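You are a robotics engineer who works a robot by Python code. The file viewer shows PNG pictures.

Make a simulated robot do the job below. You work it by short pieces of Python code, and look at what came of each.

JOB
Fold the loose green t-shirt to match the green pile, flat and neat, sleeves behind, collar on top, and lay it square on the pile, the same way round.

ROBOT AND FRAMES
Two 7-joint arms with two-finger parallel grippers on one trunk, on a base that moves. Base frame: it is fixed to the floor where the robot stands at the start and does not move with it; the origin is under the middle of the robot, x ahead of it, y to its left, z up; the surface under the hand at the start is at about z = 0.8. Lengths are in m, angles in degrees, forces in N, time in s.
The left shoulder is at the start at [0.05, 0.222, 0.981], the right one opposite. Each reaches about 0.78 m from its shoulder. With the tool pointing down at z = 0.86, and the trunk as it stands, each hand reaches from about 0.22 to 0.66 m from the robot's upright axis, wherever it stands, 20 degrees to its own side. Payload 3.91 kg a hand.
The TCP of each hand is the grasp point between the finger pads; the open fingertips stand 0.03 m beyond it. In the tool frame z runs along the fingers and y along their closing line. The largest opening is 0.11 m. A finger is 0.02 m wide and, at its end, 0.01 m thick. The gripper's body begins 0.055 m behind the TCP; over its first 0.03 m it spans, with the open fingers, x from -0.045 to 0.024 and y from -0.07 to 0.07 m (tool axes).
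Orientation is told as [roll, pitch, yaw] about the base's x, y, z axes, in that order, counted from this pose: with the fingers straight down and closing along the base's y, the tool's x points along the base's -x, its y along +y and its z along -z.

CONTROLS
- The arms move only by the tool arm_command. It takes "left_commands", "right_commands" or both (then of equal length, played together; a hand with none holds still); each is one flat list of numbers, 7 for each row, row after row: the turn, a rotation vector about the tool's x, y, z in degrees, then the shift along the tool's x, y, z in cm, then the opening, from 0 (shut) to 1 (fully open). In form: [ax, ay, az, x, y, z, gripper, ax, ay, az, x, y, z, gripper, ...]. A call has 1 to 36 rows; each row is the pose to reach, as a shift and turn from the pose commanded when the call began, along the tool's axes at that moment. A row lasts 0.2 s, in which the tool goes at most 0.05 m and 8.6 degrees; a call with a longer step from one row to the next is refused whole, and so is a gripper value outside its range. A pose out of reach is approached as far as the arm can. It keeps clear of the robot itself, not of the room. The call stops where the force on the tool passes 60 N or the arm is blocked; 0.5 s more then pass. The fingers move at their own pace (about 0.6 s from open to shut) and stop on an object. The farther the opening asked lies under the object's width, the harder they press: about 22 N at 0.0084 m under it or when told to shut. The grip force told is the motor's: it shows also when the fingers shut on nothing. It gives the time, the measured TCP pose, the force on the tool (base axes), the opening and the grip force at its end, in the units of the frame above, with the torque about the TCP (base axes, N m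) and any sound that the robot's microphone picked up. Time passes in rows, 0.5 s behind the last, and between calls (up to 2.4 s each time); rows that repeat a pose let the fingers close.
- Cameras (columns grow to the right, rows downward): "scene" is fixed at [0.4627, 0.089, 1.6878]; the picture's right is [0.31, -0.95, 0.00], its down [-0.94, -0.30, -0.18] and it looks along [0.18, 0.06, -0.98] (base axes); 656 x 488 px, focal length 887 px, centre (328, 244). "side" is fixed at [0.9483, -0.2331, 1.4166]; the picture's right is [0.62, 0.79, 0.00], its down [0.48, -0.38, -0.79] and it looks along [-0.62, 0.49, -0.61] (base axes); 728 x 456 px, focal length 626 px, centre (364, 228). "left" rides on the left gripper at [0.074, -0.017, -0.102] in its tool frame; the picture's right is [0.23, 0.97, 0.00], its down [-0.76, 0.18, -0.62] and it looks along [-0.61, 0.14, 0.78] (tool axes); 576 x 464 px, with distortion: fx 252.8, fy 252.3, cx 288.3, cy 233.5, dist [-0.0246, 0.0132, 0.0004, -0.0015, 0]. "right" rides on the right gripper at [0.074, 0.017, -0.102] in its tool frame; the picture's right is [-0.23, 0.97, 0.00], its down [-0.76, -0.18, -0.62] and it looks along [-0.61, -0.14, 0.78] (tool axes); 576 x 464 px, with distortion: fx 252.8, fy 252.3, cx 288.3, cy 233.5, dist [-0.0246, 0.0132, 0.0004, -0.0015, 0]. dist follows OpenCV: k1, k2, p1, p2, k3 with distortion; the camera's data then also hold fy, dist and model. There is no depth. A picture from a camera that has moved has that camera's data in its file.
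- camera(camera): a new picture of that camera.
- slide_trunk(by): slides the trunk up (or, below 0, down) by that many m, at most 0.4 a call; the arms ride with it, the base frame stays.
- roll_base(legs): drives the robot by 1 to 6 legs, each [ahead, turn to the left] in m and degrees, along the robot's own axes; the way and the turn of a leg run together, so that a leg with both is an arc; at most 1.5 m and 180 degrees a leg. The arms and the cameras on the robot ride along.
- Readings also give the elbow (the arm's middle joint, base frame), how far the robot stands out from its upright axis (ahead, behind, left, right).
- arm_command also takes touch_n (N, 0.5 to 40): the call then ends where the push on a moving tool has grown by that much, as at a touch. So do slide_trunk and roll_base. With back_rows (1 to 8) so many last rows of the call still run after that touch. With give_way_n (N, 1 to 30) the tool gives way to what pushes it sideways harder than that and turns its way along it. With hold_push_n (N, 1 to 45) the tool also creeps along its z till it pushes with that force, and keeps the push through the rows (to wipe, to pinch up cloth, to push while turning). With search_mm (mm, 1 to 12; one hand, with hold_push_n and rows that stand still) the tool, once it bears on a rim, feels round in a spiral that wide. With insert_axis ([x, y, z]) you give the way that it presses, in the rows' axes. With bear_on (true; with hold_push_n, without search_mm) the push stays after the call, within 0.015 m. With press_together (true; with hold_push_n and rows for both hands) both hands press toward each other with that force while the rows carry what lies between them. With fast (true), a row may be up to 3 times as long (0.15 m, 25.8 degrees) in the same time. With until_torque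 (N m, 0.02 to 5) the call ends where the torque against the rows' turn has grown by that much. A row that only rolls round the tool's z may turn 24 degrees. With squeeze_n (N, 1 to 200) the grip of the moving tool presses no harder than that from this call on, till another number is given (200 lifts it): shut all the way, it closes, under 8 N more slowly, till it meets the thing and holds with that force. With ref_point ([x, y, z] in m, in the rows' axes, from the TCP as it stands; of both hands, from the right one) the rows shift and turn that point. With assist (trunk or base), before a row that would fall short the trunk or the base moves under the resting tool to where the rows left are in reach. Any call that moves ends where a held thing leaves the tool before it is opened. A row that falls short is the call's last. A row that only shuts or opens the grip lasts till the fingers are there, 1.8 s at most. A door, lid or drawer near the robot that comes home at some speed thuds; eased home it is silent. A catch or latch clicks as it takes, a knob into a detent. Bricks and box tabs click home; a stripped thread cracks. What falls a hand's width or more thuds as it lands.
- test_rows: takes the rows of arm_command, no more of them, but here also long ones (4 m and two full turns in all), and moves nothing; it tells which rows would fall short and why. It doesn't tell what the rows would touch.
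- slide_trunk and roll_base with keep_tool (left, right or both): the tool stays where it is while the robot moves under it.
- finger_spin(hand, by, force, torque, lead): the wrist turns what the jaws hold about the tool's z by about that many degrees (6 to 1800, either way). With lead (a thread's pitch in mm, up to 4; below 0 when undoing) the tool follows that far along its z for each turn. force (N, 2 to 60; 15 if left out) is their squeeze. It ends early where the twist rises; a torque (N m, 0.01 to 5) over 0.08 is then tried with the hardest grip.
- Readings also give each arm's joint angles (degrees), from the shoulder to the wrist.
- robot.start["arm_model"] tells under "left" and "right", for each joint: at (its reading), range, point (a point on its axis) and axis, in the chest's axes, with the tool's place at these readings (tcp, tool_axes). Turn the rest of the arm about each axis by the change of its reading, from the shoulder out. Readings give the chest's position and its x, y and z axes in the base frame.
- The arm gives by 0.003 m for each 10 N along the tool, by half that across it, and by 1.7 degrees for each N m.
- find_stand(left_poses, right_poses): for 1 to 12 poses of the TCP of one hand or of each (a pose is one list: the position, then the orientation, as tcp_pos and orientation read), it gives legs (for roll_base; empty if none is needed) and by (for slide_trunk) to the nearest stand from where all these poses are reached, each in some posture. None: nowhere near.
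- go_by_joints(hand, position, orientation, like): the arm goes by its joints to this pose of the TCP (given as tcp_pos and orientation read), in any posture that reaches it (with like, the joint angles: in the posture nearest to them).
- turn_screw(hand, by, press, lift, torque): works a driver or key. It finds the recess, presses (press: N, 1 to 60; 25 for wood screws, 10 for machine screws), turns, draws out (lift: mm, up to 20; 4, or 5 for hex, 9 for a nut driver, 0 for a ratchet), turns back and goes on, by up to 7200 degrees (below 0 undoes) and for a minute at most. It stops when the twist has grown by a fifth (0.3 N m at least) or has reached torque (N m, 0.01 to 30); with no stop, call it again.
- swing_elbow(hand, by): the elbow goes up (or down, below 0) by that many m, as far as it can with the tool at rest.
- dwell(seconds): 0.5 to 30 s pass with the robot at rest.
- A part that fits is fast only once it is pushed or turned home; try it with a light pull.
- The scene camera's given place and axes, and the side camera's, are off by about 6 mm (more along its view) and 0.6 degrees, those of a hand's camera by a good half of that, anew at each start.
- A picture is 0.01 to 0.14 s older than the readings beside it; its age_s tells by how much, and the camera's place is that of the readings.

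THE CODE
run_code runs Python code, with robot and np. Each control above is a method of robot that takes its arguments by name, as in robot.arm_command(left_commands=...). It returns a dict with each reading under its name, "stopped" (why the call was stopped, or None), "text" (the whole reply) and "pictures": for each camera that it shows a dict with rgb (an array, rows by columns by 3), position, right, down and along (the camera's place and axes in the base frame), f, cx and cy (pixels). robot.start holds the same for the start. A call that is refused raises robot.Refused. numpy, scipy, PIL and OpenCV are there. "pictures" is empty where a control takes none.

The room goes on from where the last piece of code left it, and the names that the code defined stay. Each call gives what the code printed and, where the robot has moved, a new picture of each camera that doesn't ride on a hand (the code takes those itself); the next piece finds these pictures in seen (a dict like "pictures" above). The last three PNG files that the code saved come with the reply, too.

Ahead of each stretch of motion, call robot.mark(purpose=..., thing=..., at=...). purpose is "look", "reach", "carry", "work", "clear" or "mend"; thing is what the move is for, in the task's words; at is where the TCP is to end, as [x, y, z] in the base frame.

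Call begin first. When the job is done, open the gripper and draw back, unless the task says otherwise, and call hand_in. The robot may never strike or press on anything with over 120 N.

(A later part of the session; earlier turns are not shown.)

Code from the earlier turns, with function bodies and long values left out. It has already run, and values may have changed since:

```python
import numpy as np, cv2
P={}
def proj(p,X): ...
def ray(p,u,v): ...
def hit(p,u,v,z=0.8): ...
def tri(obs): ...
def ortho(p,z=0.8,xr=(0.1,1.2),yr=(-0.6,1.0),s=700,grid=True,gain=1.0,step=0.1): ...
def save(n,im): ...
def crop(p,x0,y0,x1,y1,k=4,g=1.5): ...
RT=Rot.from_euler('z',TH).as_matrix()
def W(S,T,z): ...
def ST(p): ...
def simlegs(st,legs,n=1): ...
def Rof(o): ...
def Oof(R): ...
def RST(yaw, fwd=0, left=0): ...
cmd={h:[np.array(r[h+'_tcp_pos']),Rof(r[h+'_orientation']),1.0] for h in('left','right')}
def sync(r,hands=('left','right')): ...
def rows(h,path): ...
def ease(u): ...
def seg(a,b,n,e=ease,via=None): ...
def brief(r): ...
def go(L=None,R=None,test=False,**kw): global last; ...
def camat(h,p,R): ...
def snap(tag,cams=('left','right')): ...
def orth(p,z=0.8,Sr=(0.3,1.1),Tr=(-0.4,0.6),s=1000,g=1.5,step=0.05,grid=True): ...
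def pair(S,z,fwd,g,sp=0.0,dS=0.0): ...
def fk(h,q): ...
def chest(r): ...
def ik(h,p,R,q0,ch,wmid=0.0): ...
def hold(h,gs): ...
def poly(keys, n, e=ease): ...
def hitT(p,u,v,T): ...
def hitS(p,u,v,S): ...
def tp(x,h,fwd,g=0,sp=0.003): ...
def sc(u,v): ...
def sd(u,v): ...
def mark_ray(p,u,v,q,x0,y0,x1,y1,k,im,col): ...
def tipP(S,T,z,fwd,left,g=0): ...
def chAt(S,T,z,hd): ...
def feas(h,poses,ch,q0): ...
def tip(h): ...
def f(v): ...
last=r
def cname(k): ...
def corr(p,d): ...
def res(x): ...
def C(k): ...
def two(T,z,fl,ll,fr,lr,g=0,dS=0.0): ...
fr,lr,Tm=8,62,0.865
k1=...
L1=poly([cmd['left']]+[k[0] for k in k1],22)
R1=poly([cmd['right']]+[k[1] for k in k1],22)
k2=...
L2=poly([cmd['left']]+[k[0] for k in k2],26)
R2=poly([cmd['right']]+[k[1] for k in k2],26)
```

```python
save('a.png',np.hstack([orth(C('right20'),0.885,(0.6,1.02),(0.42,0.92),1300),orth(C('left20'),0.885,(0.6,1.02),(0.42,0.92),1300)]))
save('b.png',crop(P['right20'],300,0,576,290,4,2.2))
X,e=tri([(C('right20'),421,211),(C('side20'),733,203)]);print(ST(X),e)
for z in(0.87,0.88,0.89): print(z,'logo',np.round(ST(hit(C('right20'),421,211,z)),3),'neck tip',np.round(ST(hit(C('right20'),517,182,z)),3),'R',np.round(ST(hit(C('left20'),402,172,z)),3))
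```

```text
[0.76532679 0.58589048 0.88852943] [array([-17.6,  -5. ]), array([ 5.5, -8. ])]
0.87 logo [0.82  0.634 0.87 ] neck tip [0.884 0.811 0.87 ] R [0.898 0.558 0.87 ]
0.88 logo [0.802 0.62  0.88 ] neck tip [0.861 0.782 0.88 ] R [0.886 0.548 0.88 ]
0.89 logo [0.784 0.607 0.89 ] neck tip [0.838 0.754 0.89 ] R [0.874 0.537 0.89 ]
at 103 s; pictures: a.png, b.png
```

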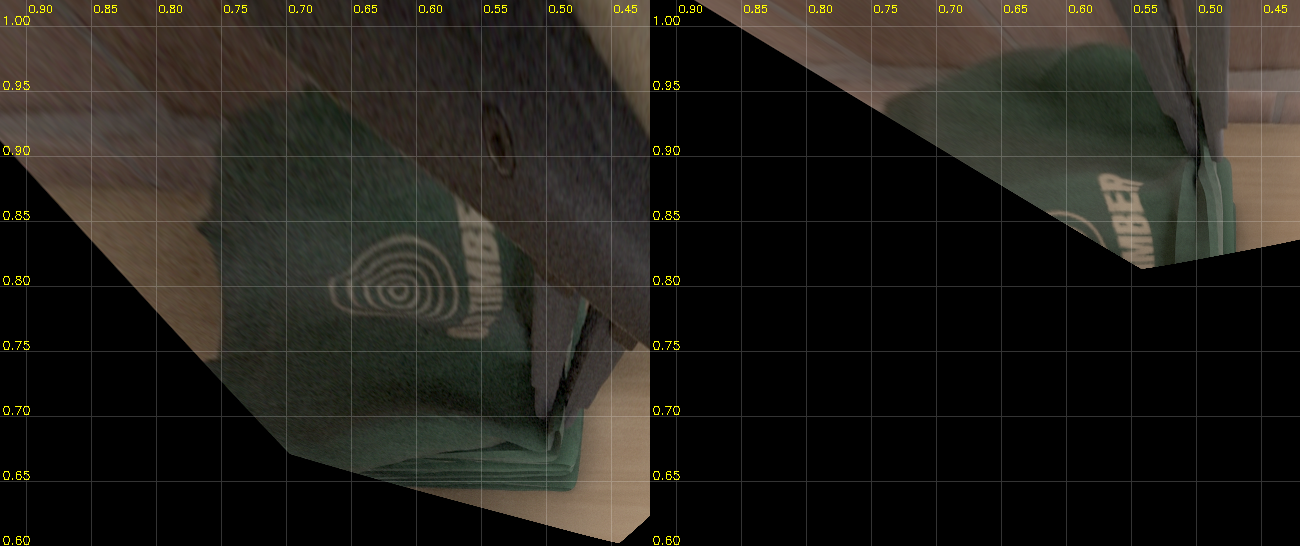

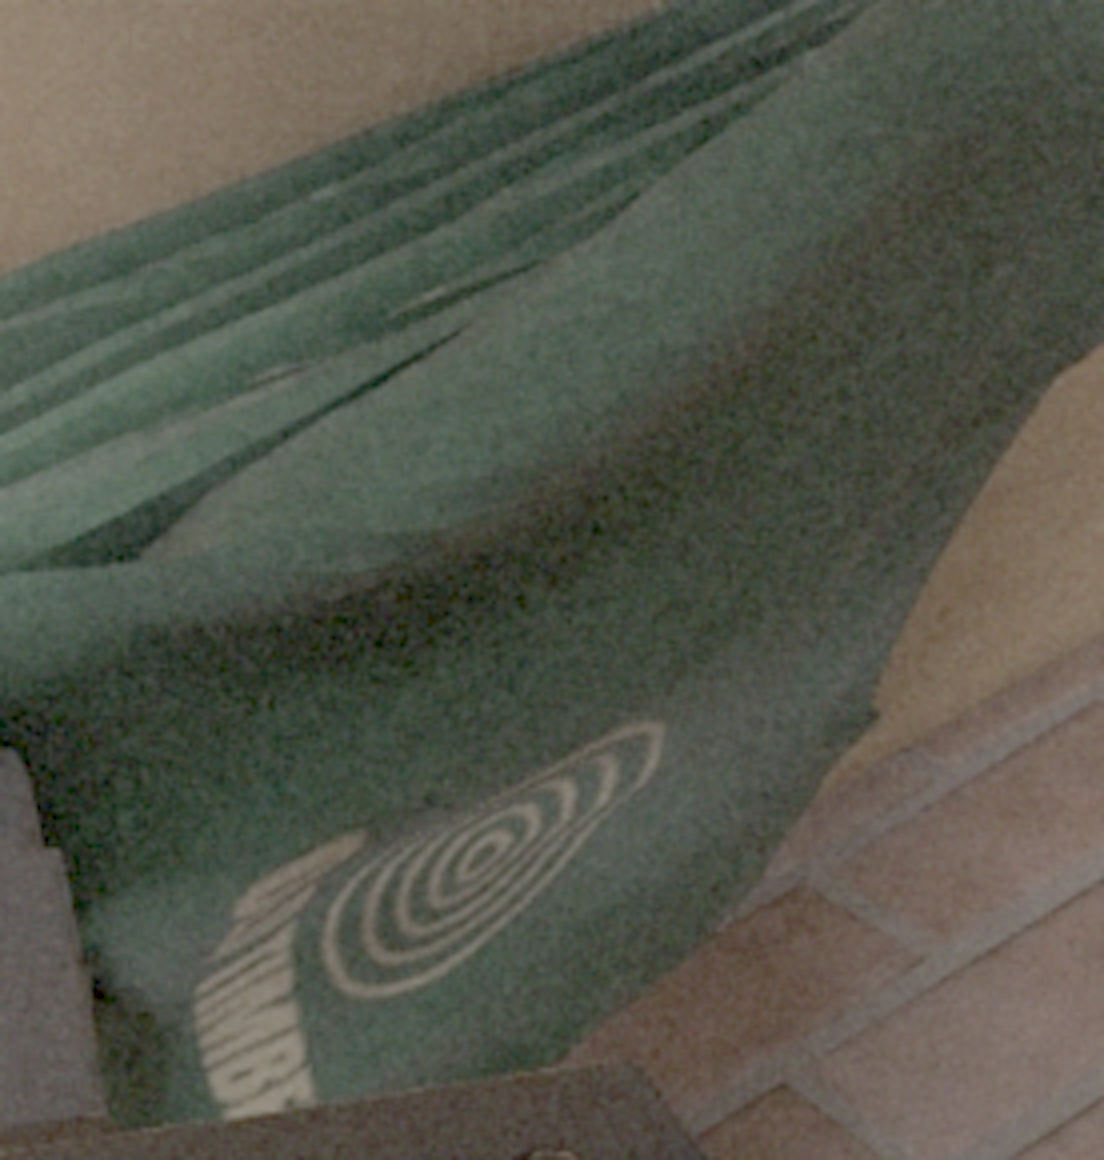

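```python
ks=[two(0.495,0.877,28,8,12,24,0.0),two(0.492,0.877,28,8,12,24,0.16),two(0.487,0.879,28,8,12,23,0.27),two(0.483,0.886,28,7,12,22,0.36),two(0.480,0.903,28,6,12,21,0.42),two(0.480,0.93,28,5,12,20,0.46,dS=-0.008)]
L=[k[0] for k in ks];Rr=[k[1] for k in ks]
go(L,Rr,test=True)
```

```text
every row is in reach
at 104 s; pictures: scene, side
```

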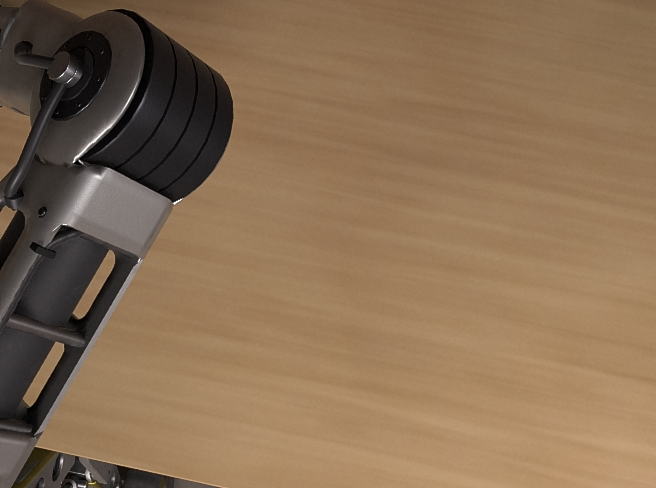

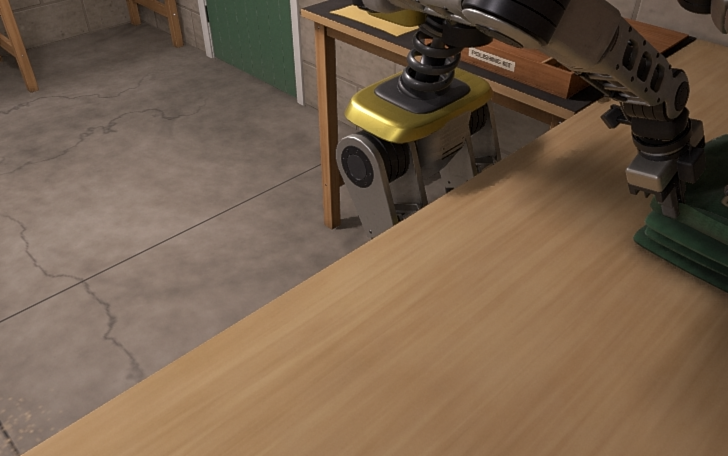

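```python
robot.mark(purpose='clear',thing='folded t-shirt on the green pile',at=list(L[-1][0]))
r=go(L,Rr)
snap('21',['left','right','side'])
save('a.png',np.vstack([crop(P['left21'],0,0,576,300,2),crop(P['right21'],0,0,576,300,2)]))
save('b.png',crop(P['side21'],560,0,728,310,3.5,2))
ims=[]
pile=np.array([W(0.678,0.478,0.88),W(0.953,0.478,0.88),W(0.953,0.83,0.88),W(0.678,0.83,0.88)])
for h,p,R in [('left',W(0.76,0.66,1.18),RST(0,5,0)),('left',W(0.72,0.70,1.2),RST(-15,10,-4)),('right',W(0.60,0.42,1.08),RST(35,5,10)),('right',W(0.62,0.40,1.12),RST(40,5,10))]:
    c=camat(h,p,R); im=P[h+'1']['rgb'].copy()
    cv2.polylines(im,[proj(c,pile).astype(np.int32)],True,(255,0,0),2); ims.append(im)
save('c.png',np.vstack([np.hstack(ims[:2]),np.hstack(ims[2:])]))
```

```text
t 105.8 stopped None
  left ST [0.8987 0.4772 0.9563] o [5.9, -28.0, 3.5] F [-1.4  0.4 -0.1] gap 0.0511 gf 0.1 q [93.4, -8.8, -113.7, 45.3, -97.6, 63.1, -121.4] elb [0.614 0.665 1.189]
  right ST [0.6971 0.4695 0.9577] o [20.3, -11.4, 2.2] F [ 0.   0.  -0.4] gap 0.0508 gf 0.1 q [110.7, 27.9, -123.2, 113.4, -93.4, 41.1, -91.3] elb [0.589 0.159 1.264]
  chest [0.276 0.5   1.179] [0.215, 0.5243, 7.2]
at 106 s; pictures: scene, side, a.png, b.png, c.png
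```

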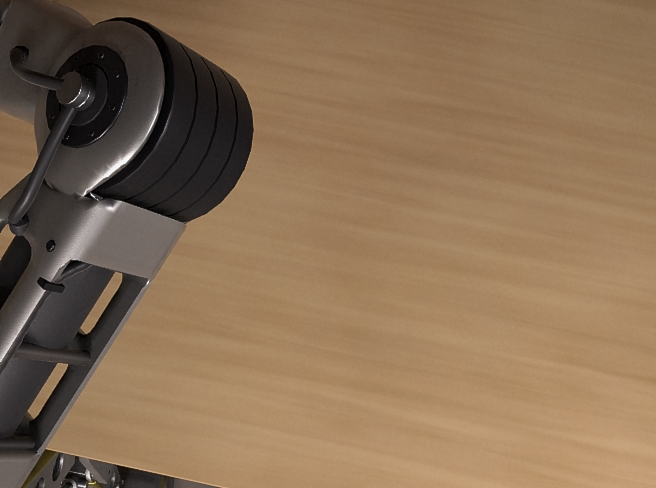

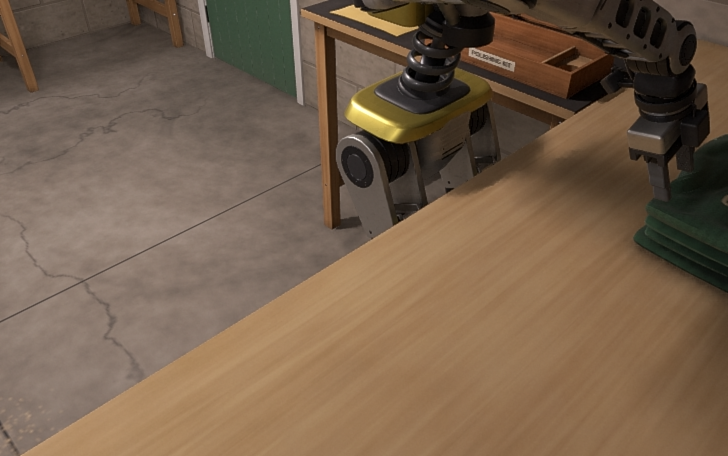

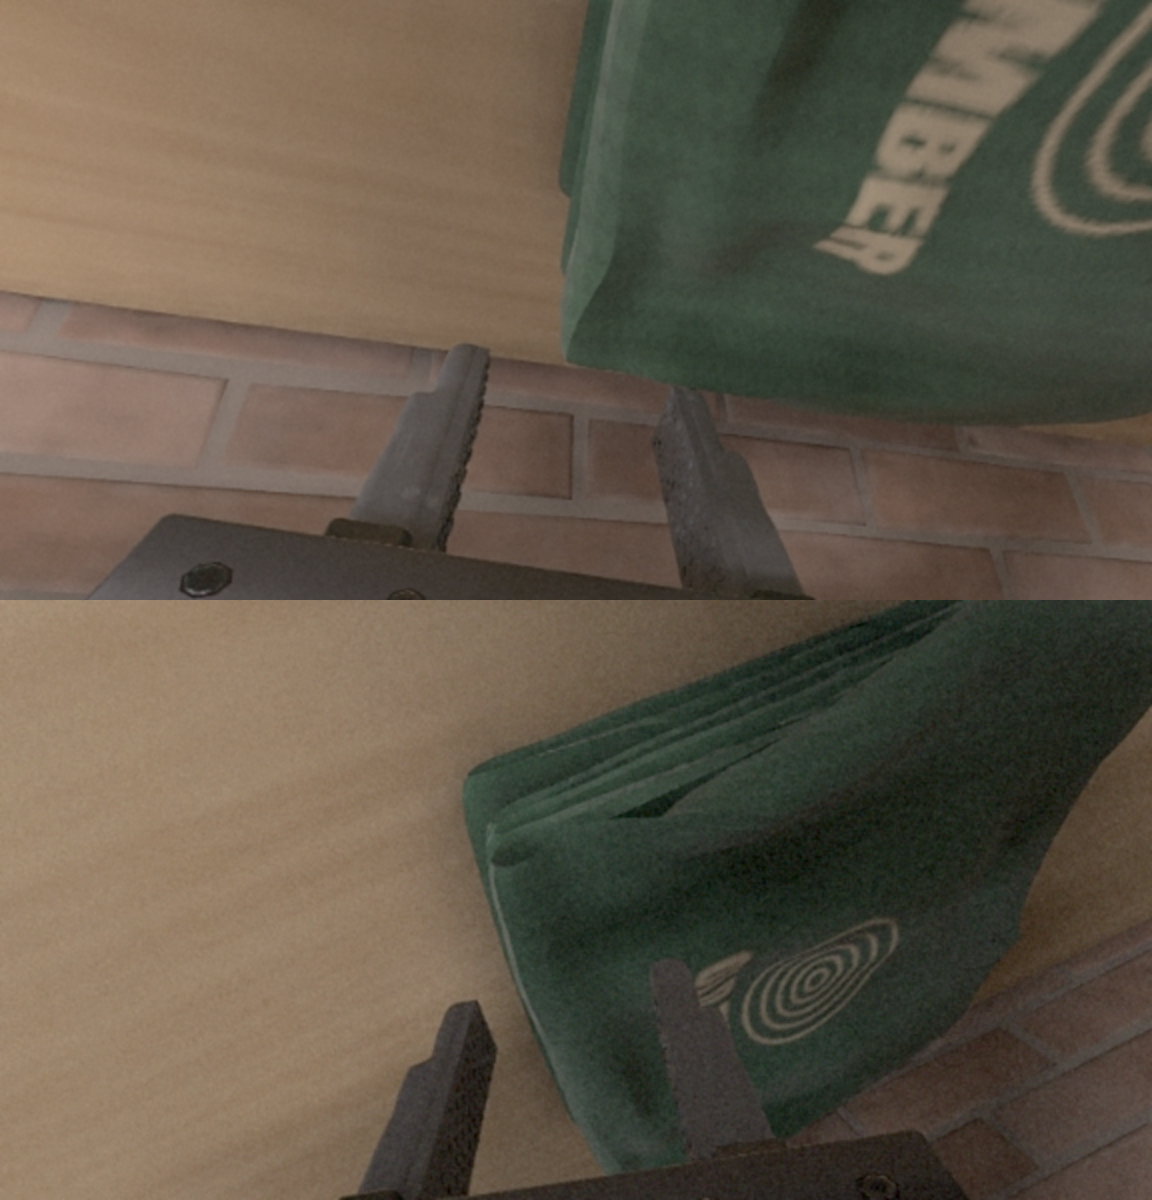

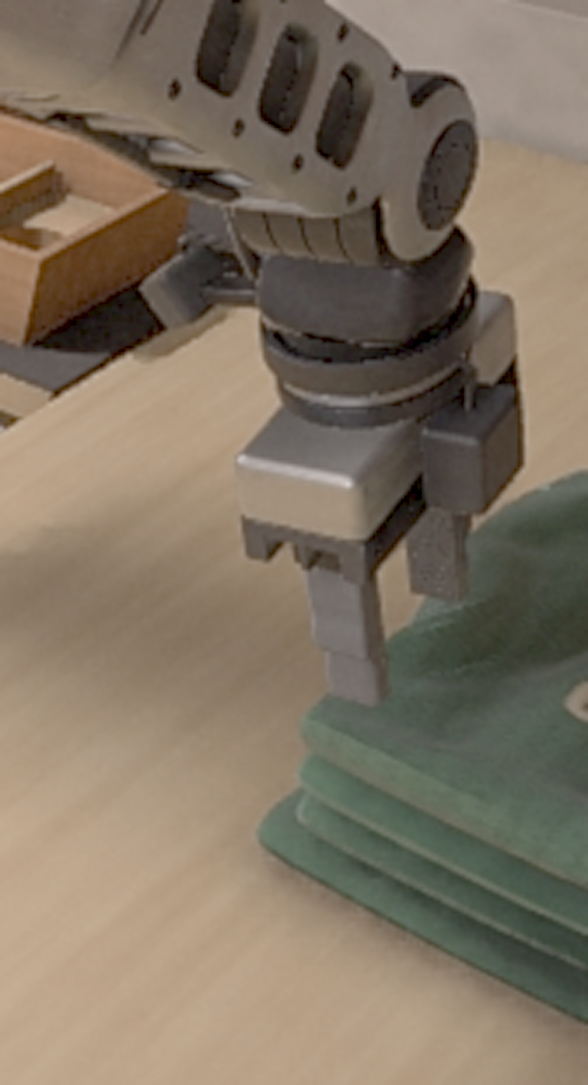

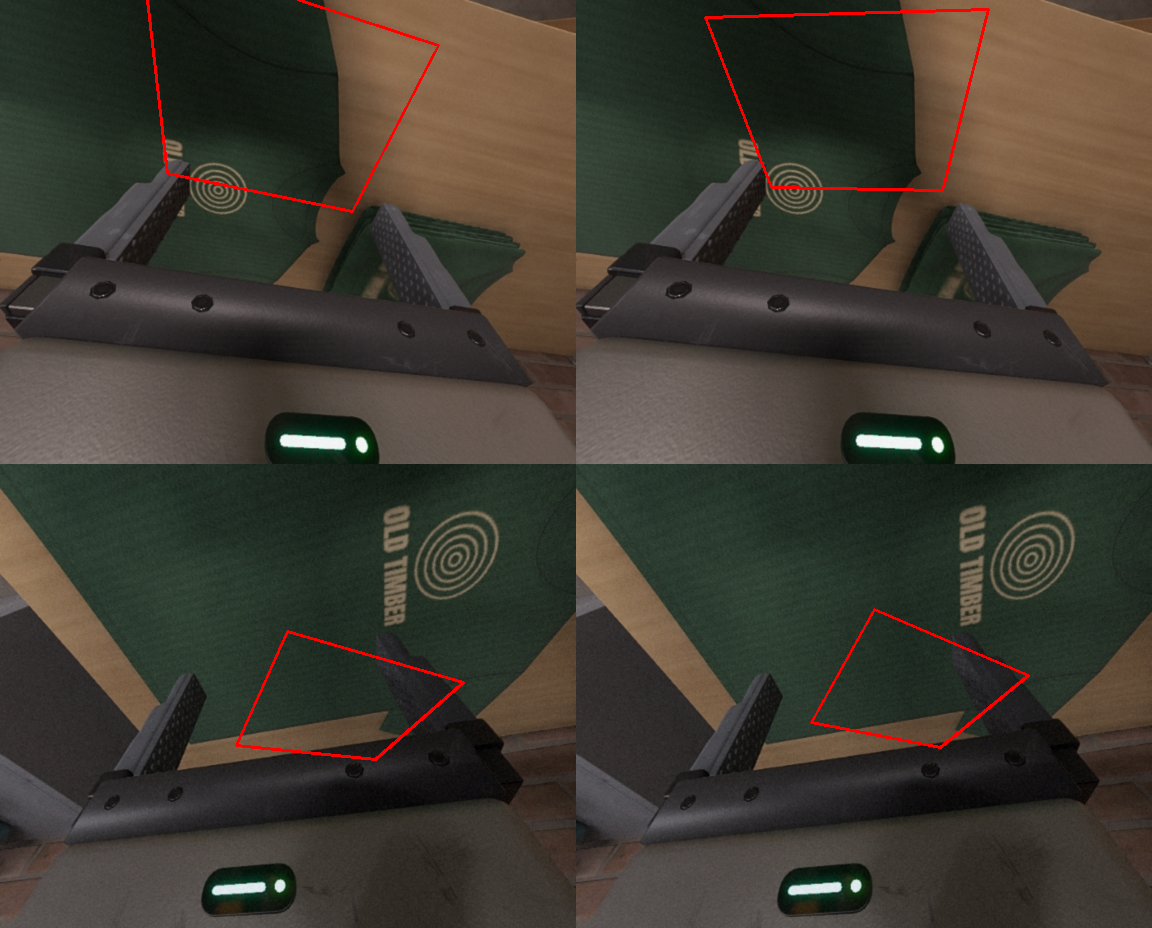

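```python
a=[W(0.72,0.70,1.18),RST(-12,7,-4),1];b=[W(0.60,0.40,1.04),RST(20,16,22),1]
print(proj(camat('left',a[0],a[1]),pile),proj(camat('right',b[0],b[1]),pile))
L=seg(cmd['left'],a,12);Rr=seg(cmd['right'],b,12)
t=robot.test_rows(left_commands=rows('left',L),right_commands=rows('right',Rr))['text'];print(t)
if t.startswith('every'):
    robot.mark(purpose='clear',thing='folded t-shirt on the green pile',at=list(a[0]))
    r=go(L,Rr)
    snap('22',['left','right','side'])
    save('a.png',np.vstack([crop(P['left22'],0,0,576,280,2,1.8),crop(P['right22'],0,0,576,280,2,1.8)]))
    im=orth(C('left22'),0.88,(0.6,1.02),(0.42,0.92),2000,g=1.9)
    cv2.rectangle(im,(int((0.92-0.803)*2000),int((1.02-0.953)*2000)),(int((0.92-0.478)*2000),int((1.02-0.678)*2000)),(255,0,0),1)
    save('b.png',im)
    save('c.png',crop(P['side22'],600,100,728,310,5,2))
```

```text
[[129.43182503  25.97612393]
 [187.01857986 199.49086576]
 [361.93749699 210.44188329]
 [413.08758964  37.50315441]] [[296.09594842 146.10871243]
 [277.14953708 260.7338883 ]
 [412.21173902 225.20090001]
 [500.32872651 121.33609325]]
every row is in reach
t 108.8 stopped None
  left ST [0.7201 0.7001 1.1807] o [-2.7, -7.7, -5.5] F [0.8 1.4 1.7] gap 0.1099 gf 0.1 q [124.8, 44.5, -100.9, 96.3, -66.8, 93.4, -141.2] elb [0.506 0.921 1.305]
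  right ST [0.6002 0.3997 1.0397] o [16.5, -21.6, 20.0] F [ 1.2  1.  -2.4] gap 0.1099 gf 0.0 q [130.2, 50.4, -124.2, 142.4, -93.4, 48.0, -104.8] elb [0.495 0.063 1.301]
  chest [0.275 0.5   1.179] [0.215, 0.5243, 7.2]
at 109 s; pictures: scene, side, a.png, b.png, c.png
```

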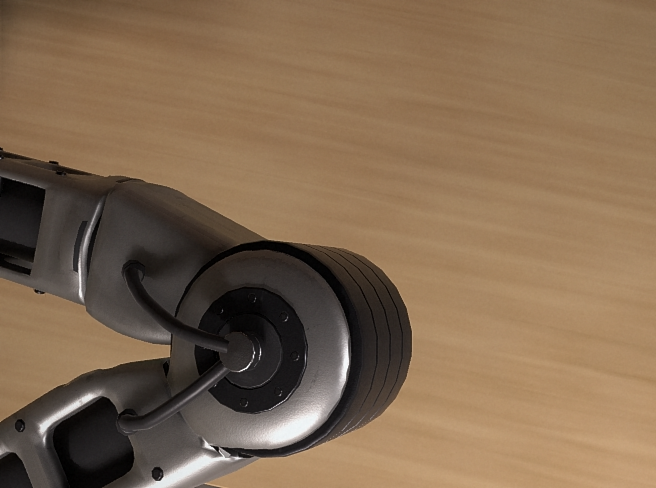

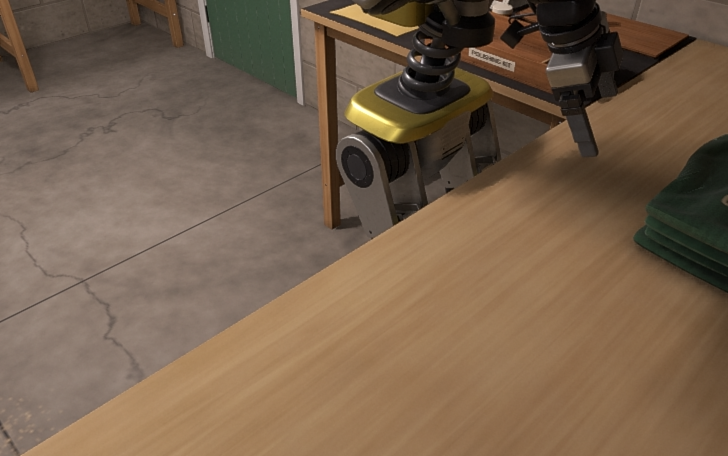

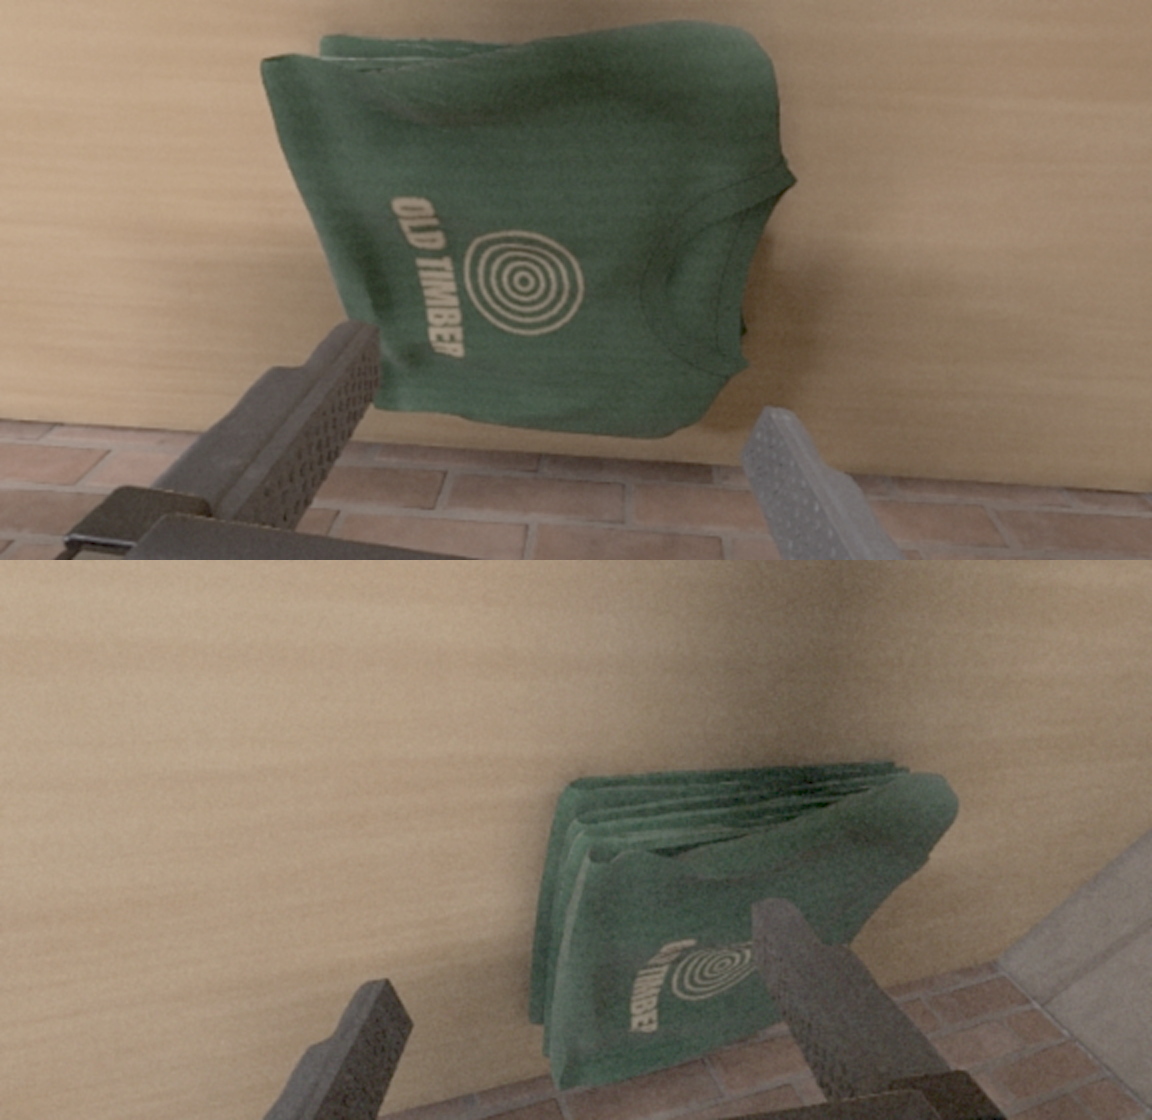

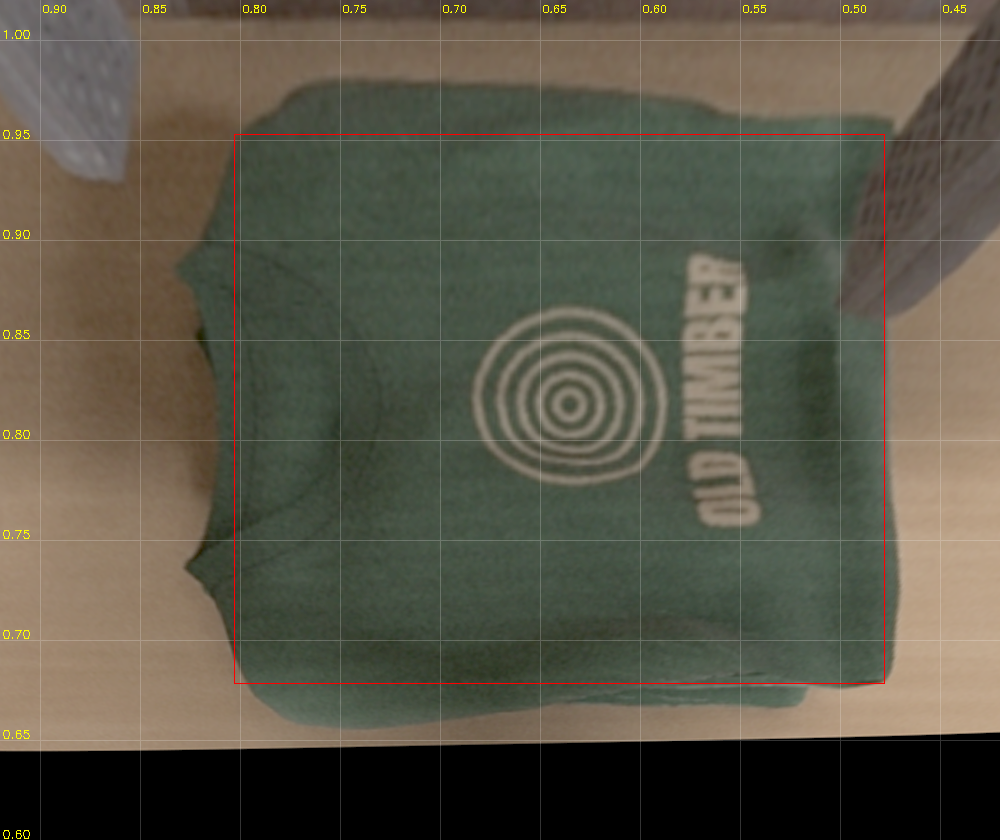

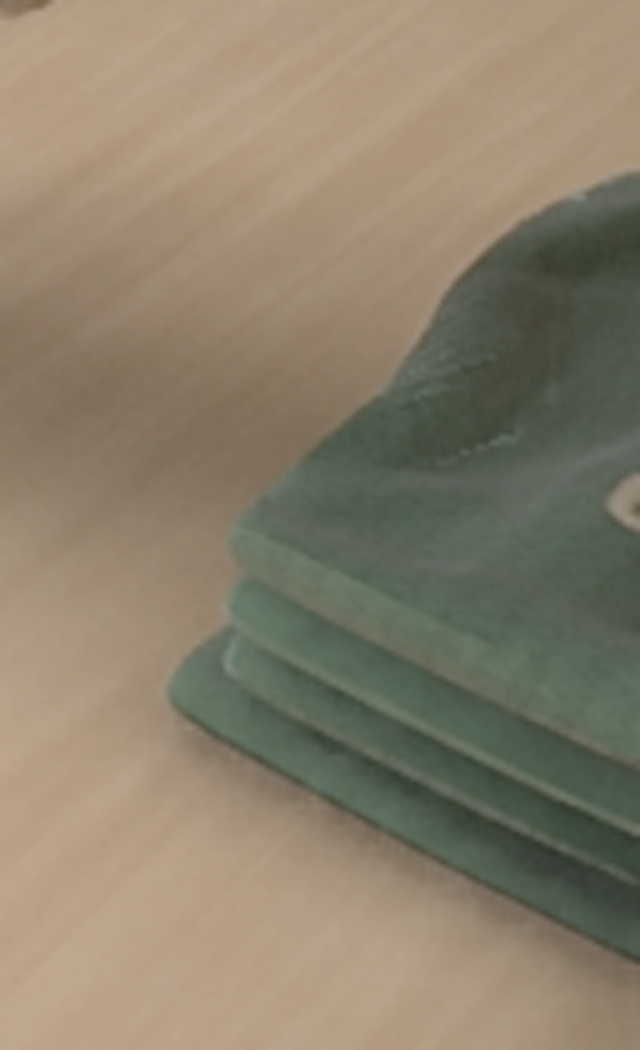

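```python
def gmask(p):
    im=cv2.GaussianBlur(p['rgb'].astype(np.float32),(0,0),0.8)
    m=((im[...,1]-im[...,0])/(im.sum(-1)+20)>0.012).astype(np.uint8)
    return cv2.morphologyEx(m,cv2.MORPH_CLOSE,np.ones((3,3)))
def bg(p):
    im=cv2.GaussianBlur(p['rgb'].astype(np.float32),(0,0),0.8)
    return ((im[...,0]-im[...,1])/(im.sum(-1)+20)>0.035).astype(np.uint8)
Ss=np.arange(0.62,1.02,0.002);Zs=np.arange(0.80,0.95,0.002)
ims=[]
for T in(0.52,0.60,0.68,0.76):
    SS,ZZ=np.meshgrid(Ss,Zs[::-1]); X=np.stack([SS,np.full_like(SS,T),ZZ],-1)@RT.T
    keep=np.ones(SS.shape,bool)
    for k in['left22','right22','left21','right21','side22']:
        p=C(k); uv=np.nan_to_num(proj(p,X),nan=-10).astype(np.float32)
        keep&=~(cv2.remap(bg(p),uv[...,0],uv[...,1],cv2.INTER_NEAREST)>0)
    im=cv2.resize(np.dstack([keep*60,keep*160,keep*90]).astype(np.uint8),None,fx=5,fy=4,interpolation=cv2.INTER_NEAREST)
    for s_ in np.arange(0.65,1.01,0.05):
        u=int((s_-0.62)/0.002*5);cv2.line(im,(u,0),(u,300),(200,200,200),1);cv2.putText(im,f'{s_:.2f}',(u+2,12),0,0.4,(255,255,0),1)
    for z in np.arange(0.82,0.95,0.02):
        v_=int((0.95-z)/0.002*4);cv2.line(im,(0,v_),(1000,v_),(200,200,200),1);cv2.putText(im,f'{z:.2f}',(2,v_-2),0,0.4,(255,255,0),1)
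    cv2.putText(im,f'T={T}',(450,40),0,0.7,(255,255,255),2); ims.append(im)
save('a.png',np.vstack(ims))
save('b.png',crop(P['right22'],250,85,500,275,4.5,2.2))
print(ST(tri([(C('left22'),262,141),(C('right22'),361,202.5),(C('right21'),408,190)])[0]))
for n,o in dict(ntip=[(C('left22'),398,89.5),(C('right22'),464,149)],nf=[(C('left22'),131,31),(C('right22'),297,146),(C('side22'),646,206)]).items():
    X,e=tri(o);print(n,ST(X),e)
```

```text
[0.82322167 0.63448036 0.87111143]
ntip [0.74069242 0.83310316 0.86293758] [array([-0.3,  0.4]), array([ 0.3, -0.3])]
nf [0.67834018 0.47995887 0.8778713 ] [array([ 1.4, -3. ]), array([-1.9,  3. ]), array([-0. , -0.4])]
at 109 s; pictures: a.png, b.png
```

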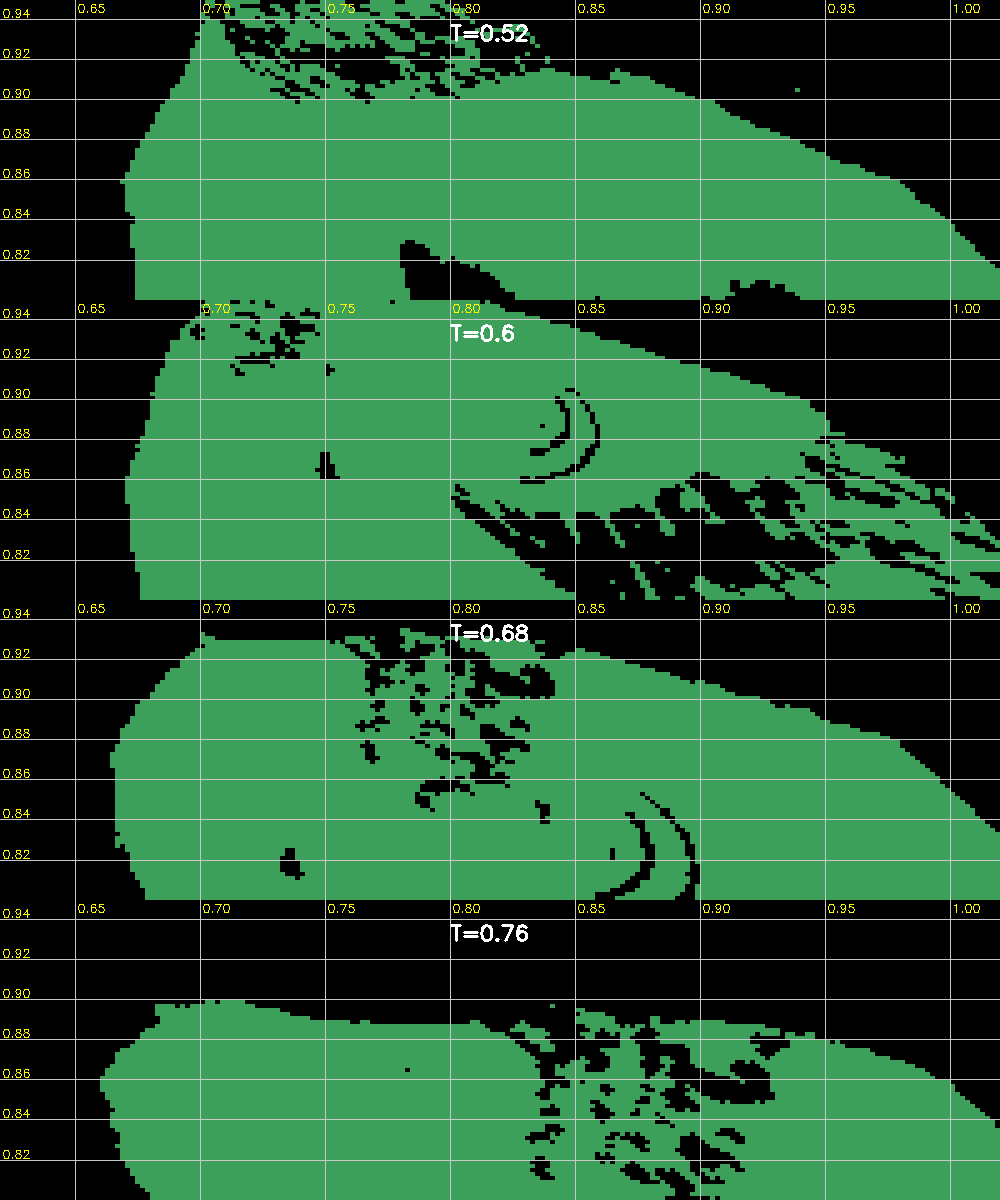

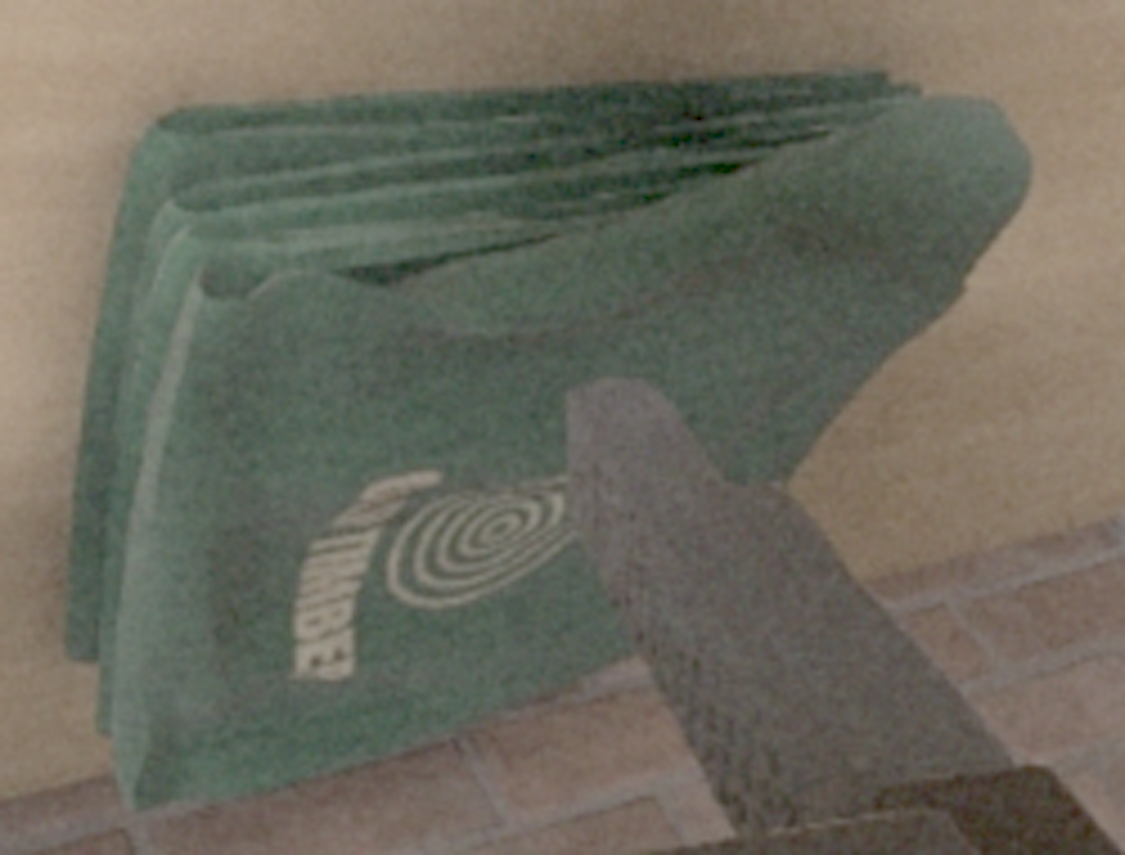

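```python
for S_,T_,z_,yaw,fw,lf in [(0.96,0.70,1.05,90,30,0),(0.95,0.70,1.06,80,28,5),(0.96,0.72,1.04,90,30,8)]:
    a=[W(S_,T_,z_),RST(yaw,fw,lf),1.0]
    c=camat('left',a[0],a[1]);print(np.round(ST(c['position']),3),np.round(proj(c,np.array([W(0.98,0.6,0.88),W(0.99,0.76,0.87),W(0.95,0.81,0.87),W(0.82,0.81,0.87),W(0.66,0.76,0.87)]))).tolist())
    go(L=seg(cmd['left'],a,15),test=True)
print('wall',[np.round(ST(hit(C('left22'),u,v,0.8)),3) for u,v in[(20,210),(200,223),(560,245)]])
```

```text
[0.924 0.626 1.147] [[399.0, 26.0], [328.0, 189.0], [343.0, 236.0], [443.0, 288.0], [671.0, 352.0]]
every row is in reach
[0.906 0.616 1.145] [[368.0, -27.0], [332.0, 162.0], [356.0, 205.0], [467.0, 239.0], [757.0, 265.0]]
every row is in reach
[0.924 0.633 1.126] [[426.0, -70.0], [339.0, 156.0], [356.0, 207.0], [468.0, 261.0], [765.0, 333.0]]
every row is in reach
wall [array([ 1.082, -0.05 ,  0.8  ]), array([1.091, 0.444, 0.8  ]), array([1.092, 1.366, 0.8  ])]
at 109 s; pictures: scene, side
```

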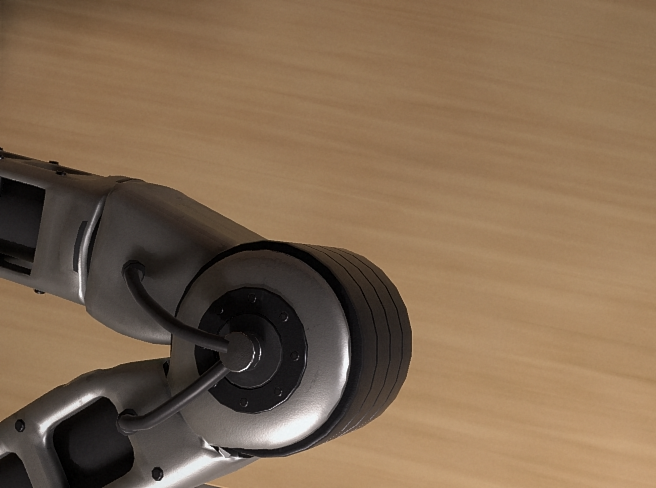

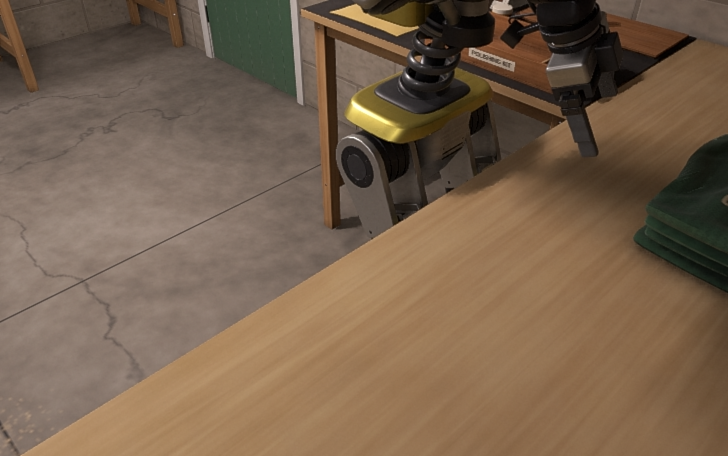

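```python
a=[W(0.955,0.71,1.06),RST(85,27,3),1.0]
L=seg(cmd['left'],a,15)
t=robot.test_rows(left_commands=rows('left',L))['text'];print(t)
if t.startswith('every'):
    robot.mark(purpose='look',thing='far shoulder of the folded t-shirt',at=list(a[0]))
    r=go(L=L)
    snap('23',['left'])
    print(ST(C('left23')['position']))
    save('a.png',crop(P['left23'],120,0,576,320,2.5,2))
    ims=[]
    for k,z in(('left23',0.875),('left22',0.875)):
        im=orth(C(k),z,(0.75,1.05),(0.45,0.9),2000,g=1.9)
        cv2.rectangle(im,(int((0.9-0.803)*2000),int((1.05-0.953)*2000)),(int((0.9-0.478)*2000),int((1.05-0.678)*2000)),(255,0,0),1);ims.append(im)
    save('b.png',np.vstack(ims))
```

```text
every row is in reach
t 112.3 stopped None
  left ST [0.9548 0.7091 1.0597] o [-26.4, -5.3, 91.6] F [ 0.7  0.3 -0.1] gap 0.1099 gf 0.0 q [103.7, 19.0, -111.3, 48.5, -84.5, 63.9, -66.4] elb [0.602 0.807 1.24 ]
  right ST [0.6002 0.3998 1.0396] o [16.5, -21.6, 20.0] F [ 0.6  0.3 -2.4] gap 0.1099 gf 0.0 q [130.3, 50.4, -124.1, 142.3, -93.0, 48.1, -104.9] elb [0.495 0.063 1.301]
  chest [0.275 0.5   1.178] [0.215, 0.5243, 7.3]
[0.91946755 0.62801435 1.14848792]
at 112 s; pictures: scene, side, a.png, b.png
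```

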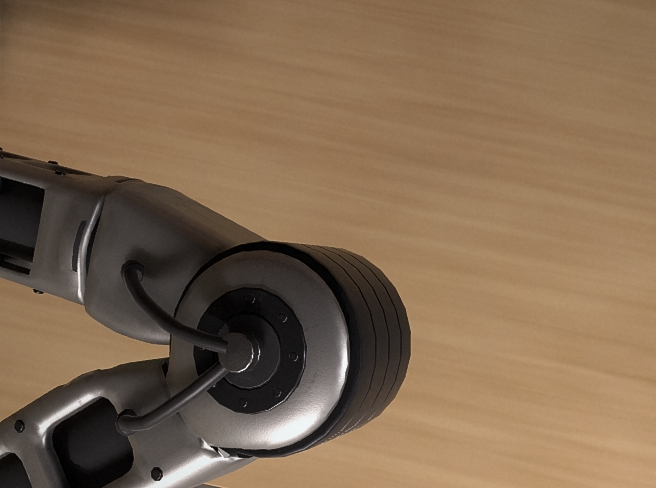

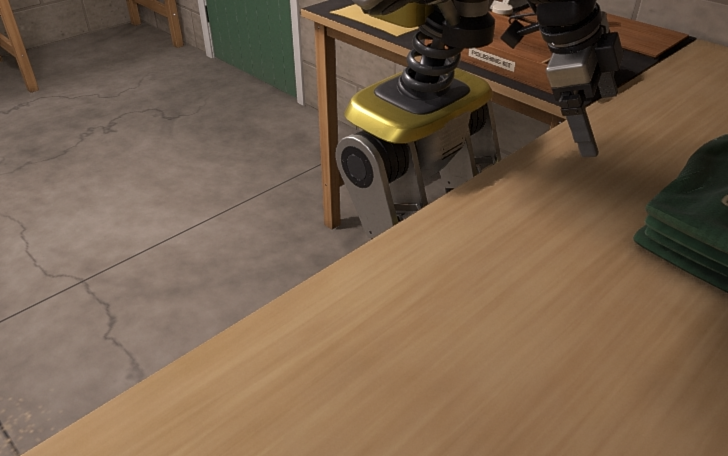

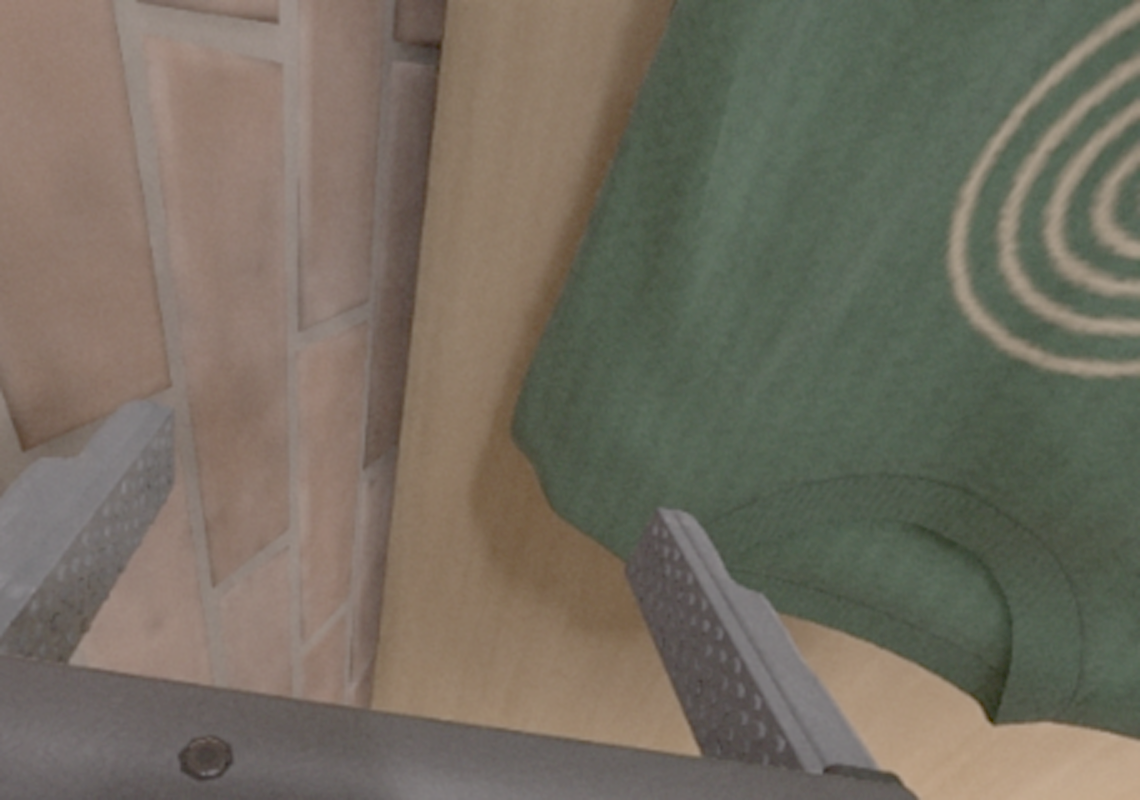

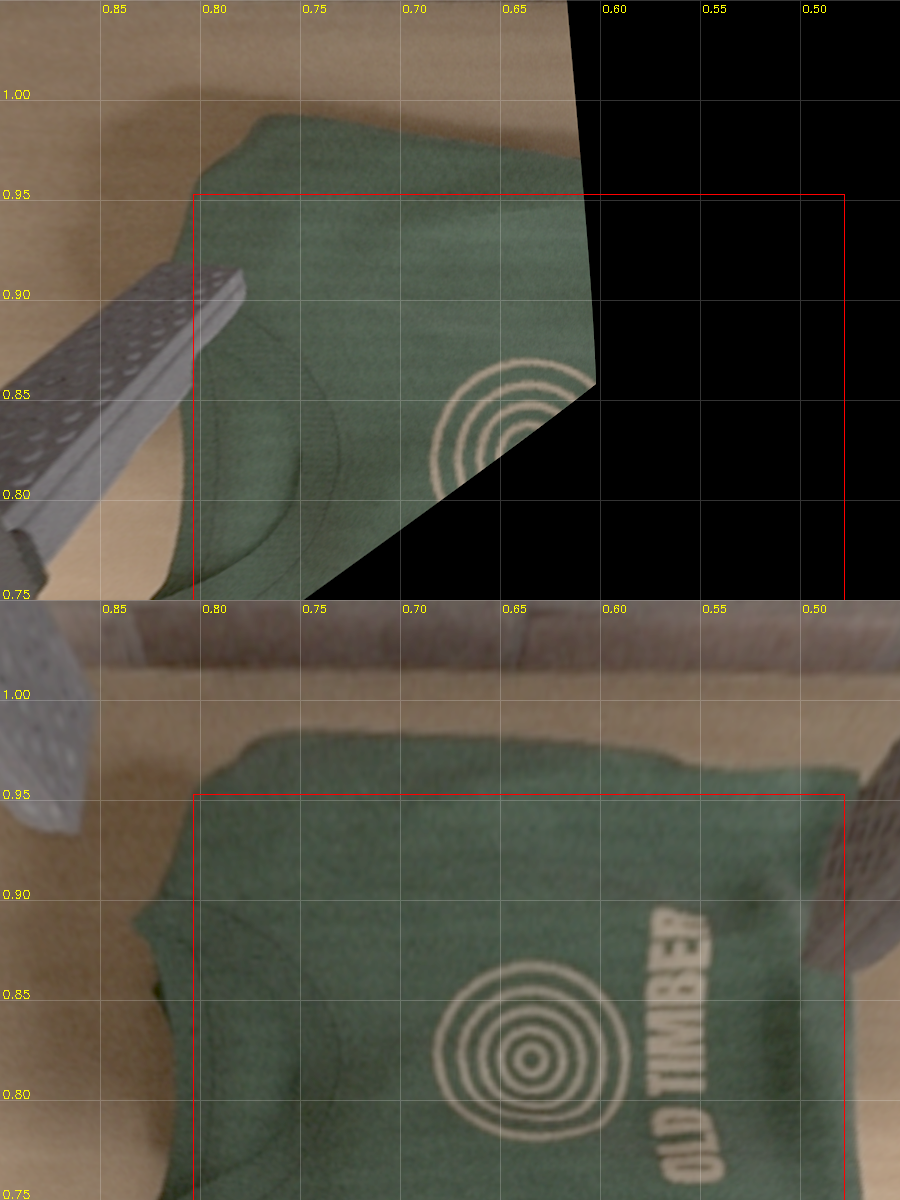

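```python
def unit(v): v=np.asarray(v,float);return v/np.linalg.norm(v)
def Rde(d,e):
    z=unit(d);x=unit(np.asarray(e)-np.dot(e,z)*z);y=np.cross(z,x);return RT@np.stack([x,y,z],1)
def tipR(p,R,g): return [W(*p)-0.03*R[:,2],R,g]
ch=chest(last)
for dz in(0,-0.1,-0.15):
    c=(ch[0]+[0,0,dz],ch[1]);print('trunk',dz)
    for d in[(0.55,-0.72,-0.42),(0.6,-0.62,-0.5)]:
        R=Rde(d,(0.94,-0.33,0.0))
        ps=[tipR((0.93,0.86,0.93),R,0.5),tipR((0.945,0.795,0.872),R,0.5),tipR((0.78,0.64,1.07),R,0)]
        print(d,np.round(ST(R[:,1]),2),np.round(ST(camat('left',ps[0][0],R)['position']),3))
        for o in feas('left',ps,c,[104,30,-111,48,-100,64,10]): print('  ',o)
```

```text
trunk 0
(0.55, -0.72, -0.42) [-0.21 -0.61  0.76] [0.921 0.99  1.009]
   (0.591, 0.26, [72, 33, -86, 8, -18, 74, -43])
   (0.592, 0.41, [67, 26, -86, 8, -16, 66, -46])
   (0.346, 0.0, [90, 68, -93, 116, -77, 23, 42])
(0.6, -0.62, -0.5) [-0.26 -0.75  0.61] [0.911 0.972 1.031]
   (0.566, 0.0, [74, 47, -90, 39, -23, 53, -43])
   (0.568, 0.0, [68, 39, -90, 37, -21, 45, -46])
   (0.33, 0.0, [94, 66, -94, 119, -99, 29, 57])
trunk -0.1
(0.55, -0.72, -0.42) [-0.21 -0.61  0.76] [0.921 0.99  1.009]
   (0.572, 0.0, [82, 46, -85, 33, -27, 67, -28])
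   (0.564, 0.0, [76, 43, -87, 40, -23, 55, -30])
   (0.356, 0.0, [96, 66, -80, 113, -74, 38, 49])
(0.6, -0.62, -0.5) [-0.26 -0.75  0.61] [0.911 0.972 1.031]
   (0.55, 0.0, [85, 53, -89, 49, -35, 55, -27])
   (0.542, 0.0, [79, 48, -89, 53, -34, 43, -27])
   (0.346, 0.0, [94, 64, -74, 116, -88, 47, 54])
trunk -0.15
(0.55, -0.72, -0.42) [-0.21 -0.61  0.76] [0.921 0.99  1.009]
   (0.57, 0.0, [88, 48, -87, 36, -29, 68, -22])
   (0.556, 0.0, [83, 46, -91, 45, -25, 54, -24])
   (0.371, 0.0, [111, 64, -90, 109, -66, 40, 48])
(0.6, -0.62, -0.5) [-0.26 -0.75  0.61] [0.911 0.972 1.031]
   (0.549, 0.0, [92, 53, -91, 49, -36, 57, -22])
   (0.535, 0.0, [85, 50, -91, 56, -38, 45, -20])
   (0.364, 0.0, [103, 61, -75, 111, -82, 52, 53])
at 112 s; pictures: none, as the robot has not moved
```

```python
RG=Rde((0.6,-0.63,-0.49),(0.94,-0.33,0.0))
a=tipR((0.922,0.845,0.915),RG,0.45)
L=seg(cmd['left'],a,15,via=W(0.915,0.85,1.03))
t=robot.test_rows(left_commands=rows('left',L))['text'];print(t)
if t.startswith('every'):
    robot.mark(purpose='mend',thing='far shoulder of the folded t-shirt',at=list(a[0]))
    r=go(L=L)
    snap('24',['left','right'])
    print(ST(C('left24')['position']))
    save('a.png',crop(P['left24'],0,0,576,330,2.2,2))
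```

```text
every row is in reach
Traceback (most recent call last):
  File "code53", line 8, in <module>
    r=go(L=L)
  File "code6", line 41, in go
    r=robot.arm_command(**a,**kw); last=r
Refused: row 6 steps farther than a row can; nothing moved
at 112 s; pictures: scene, side
```

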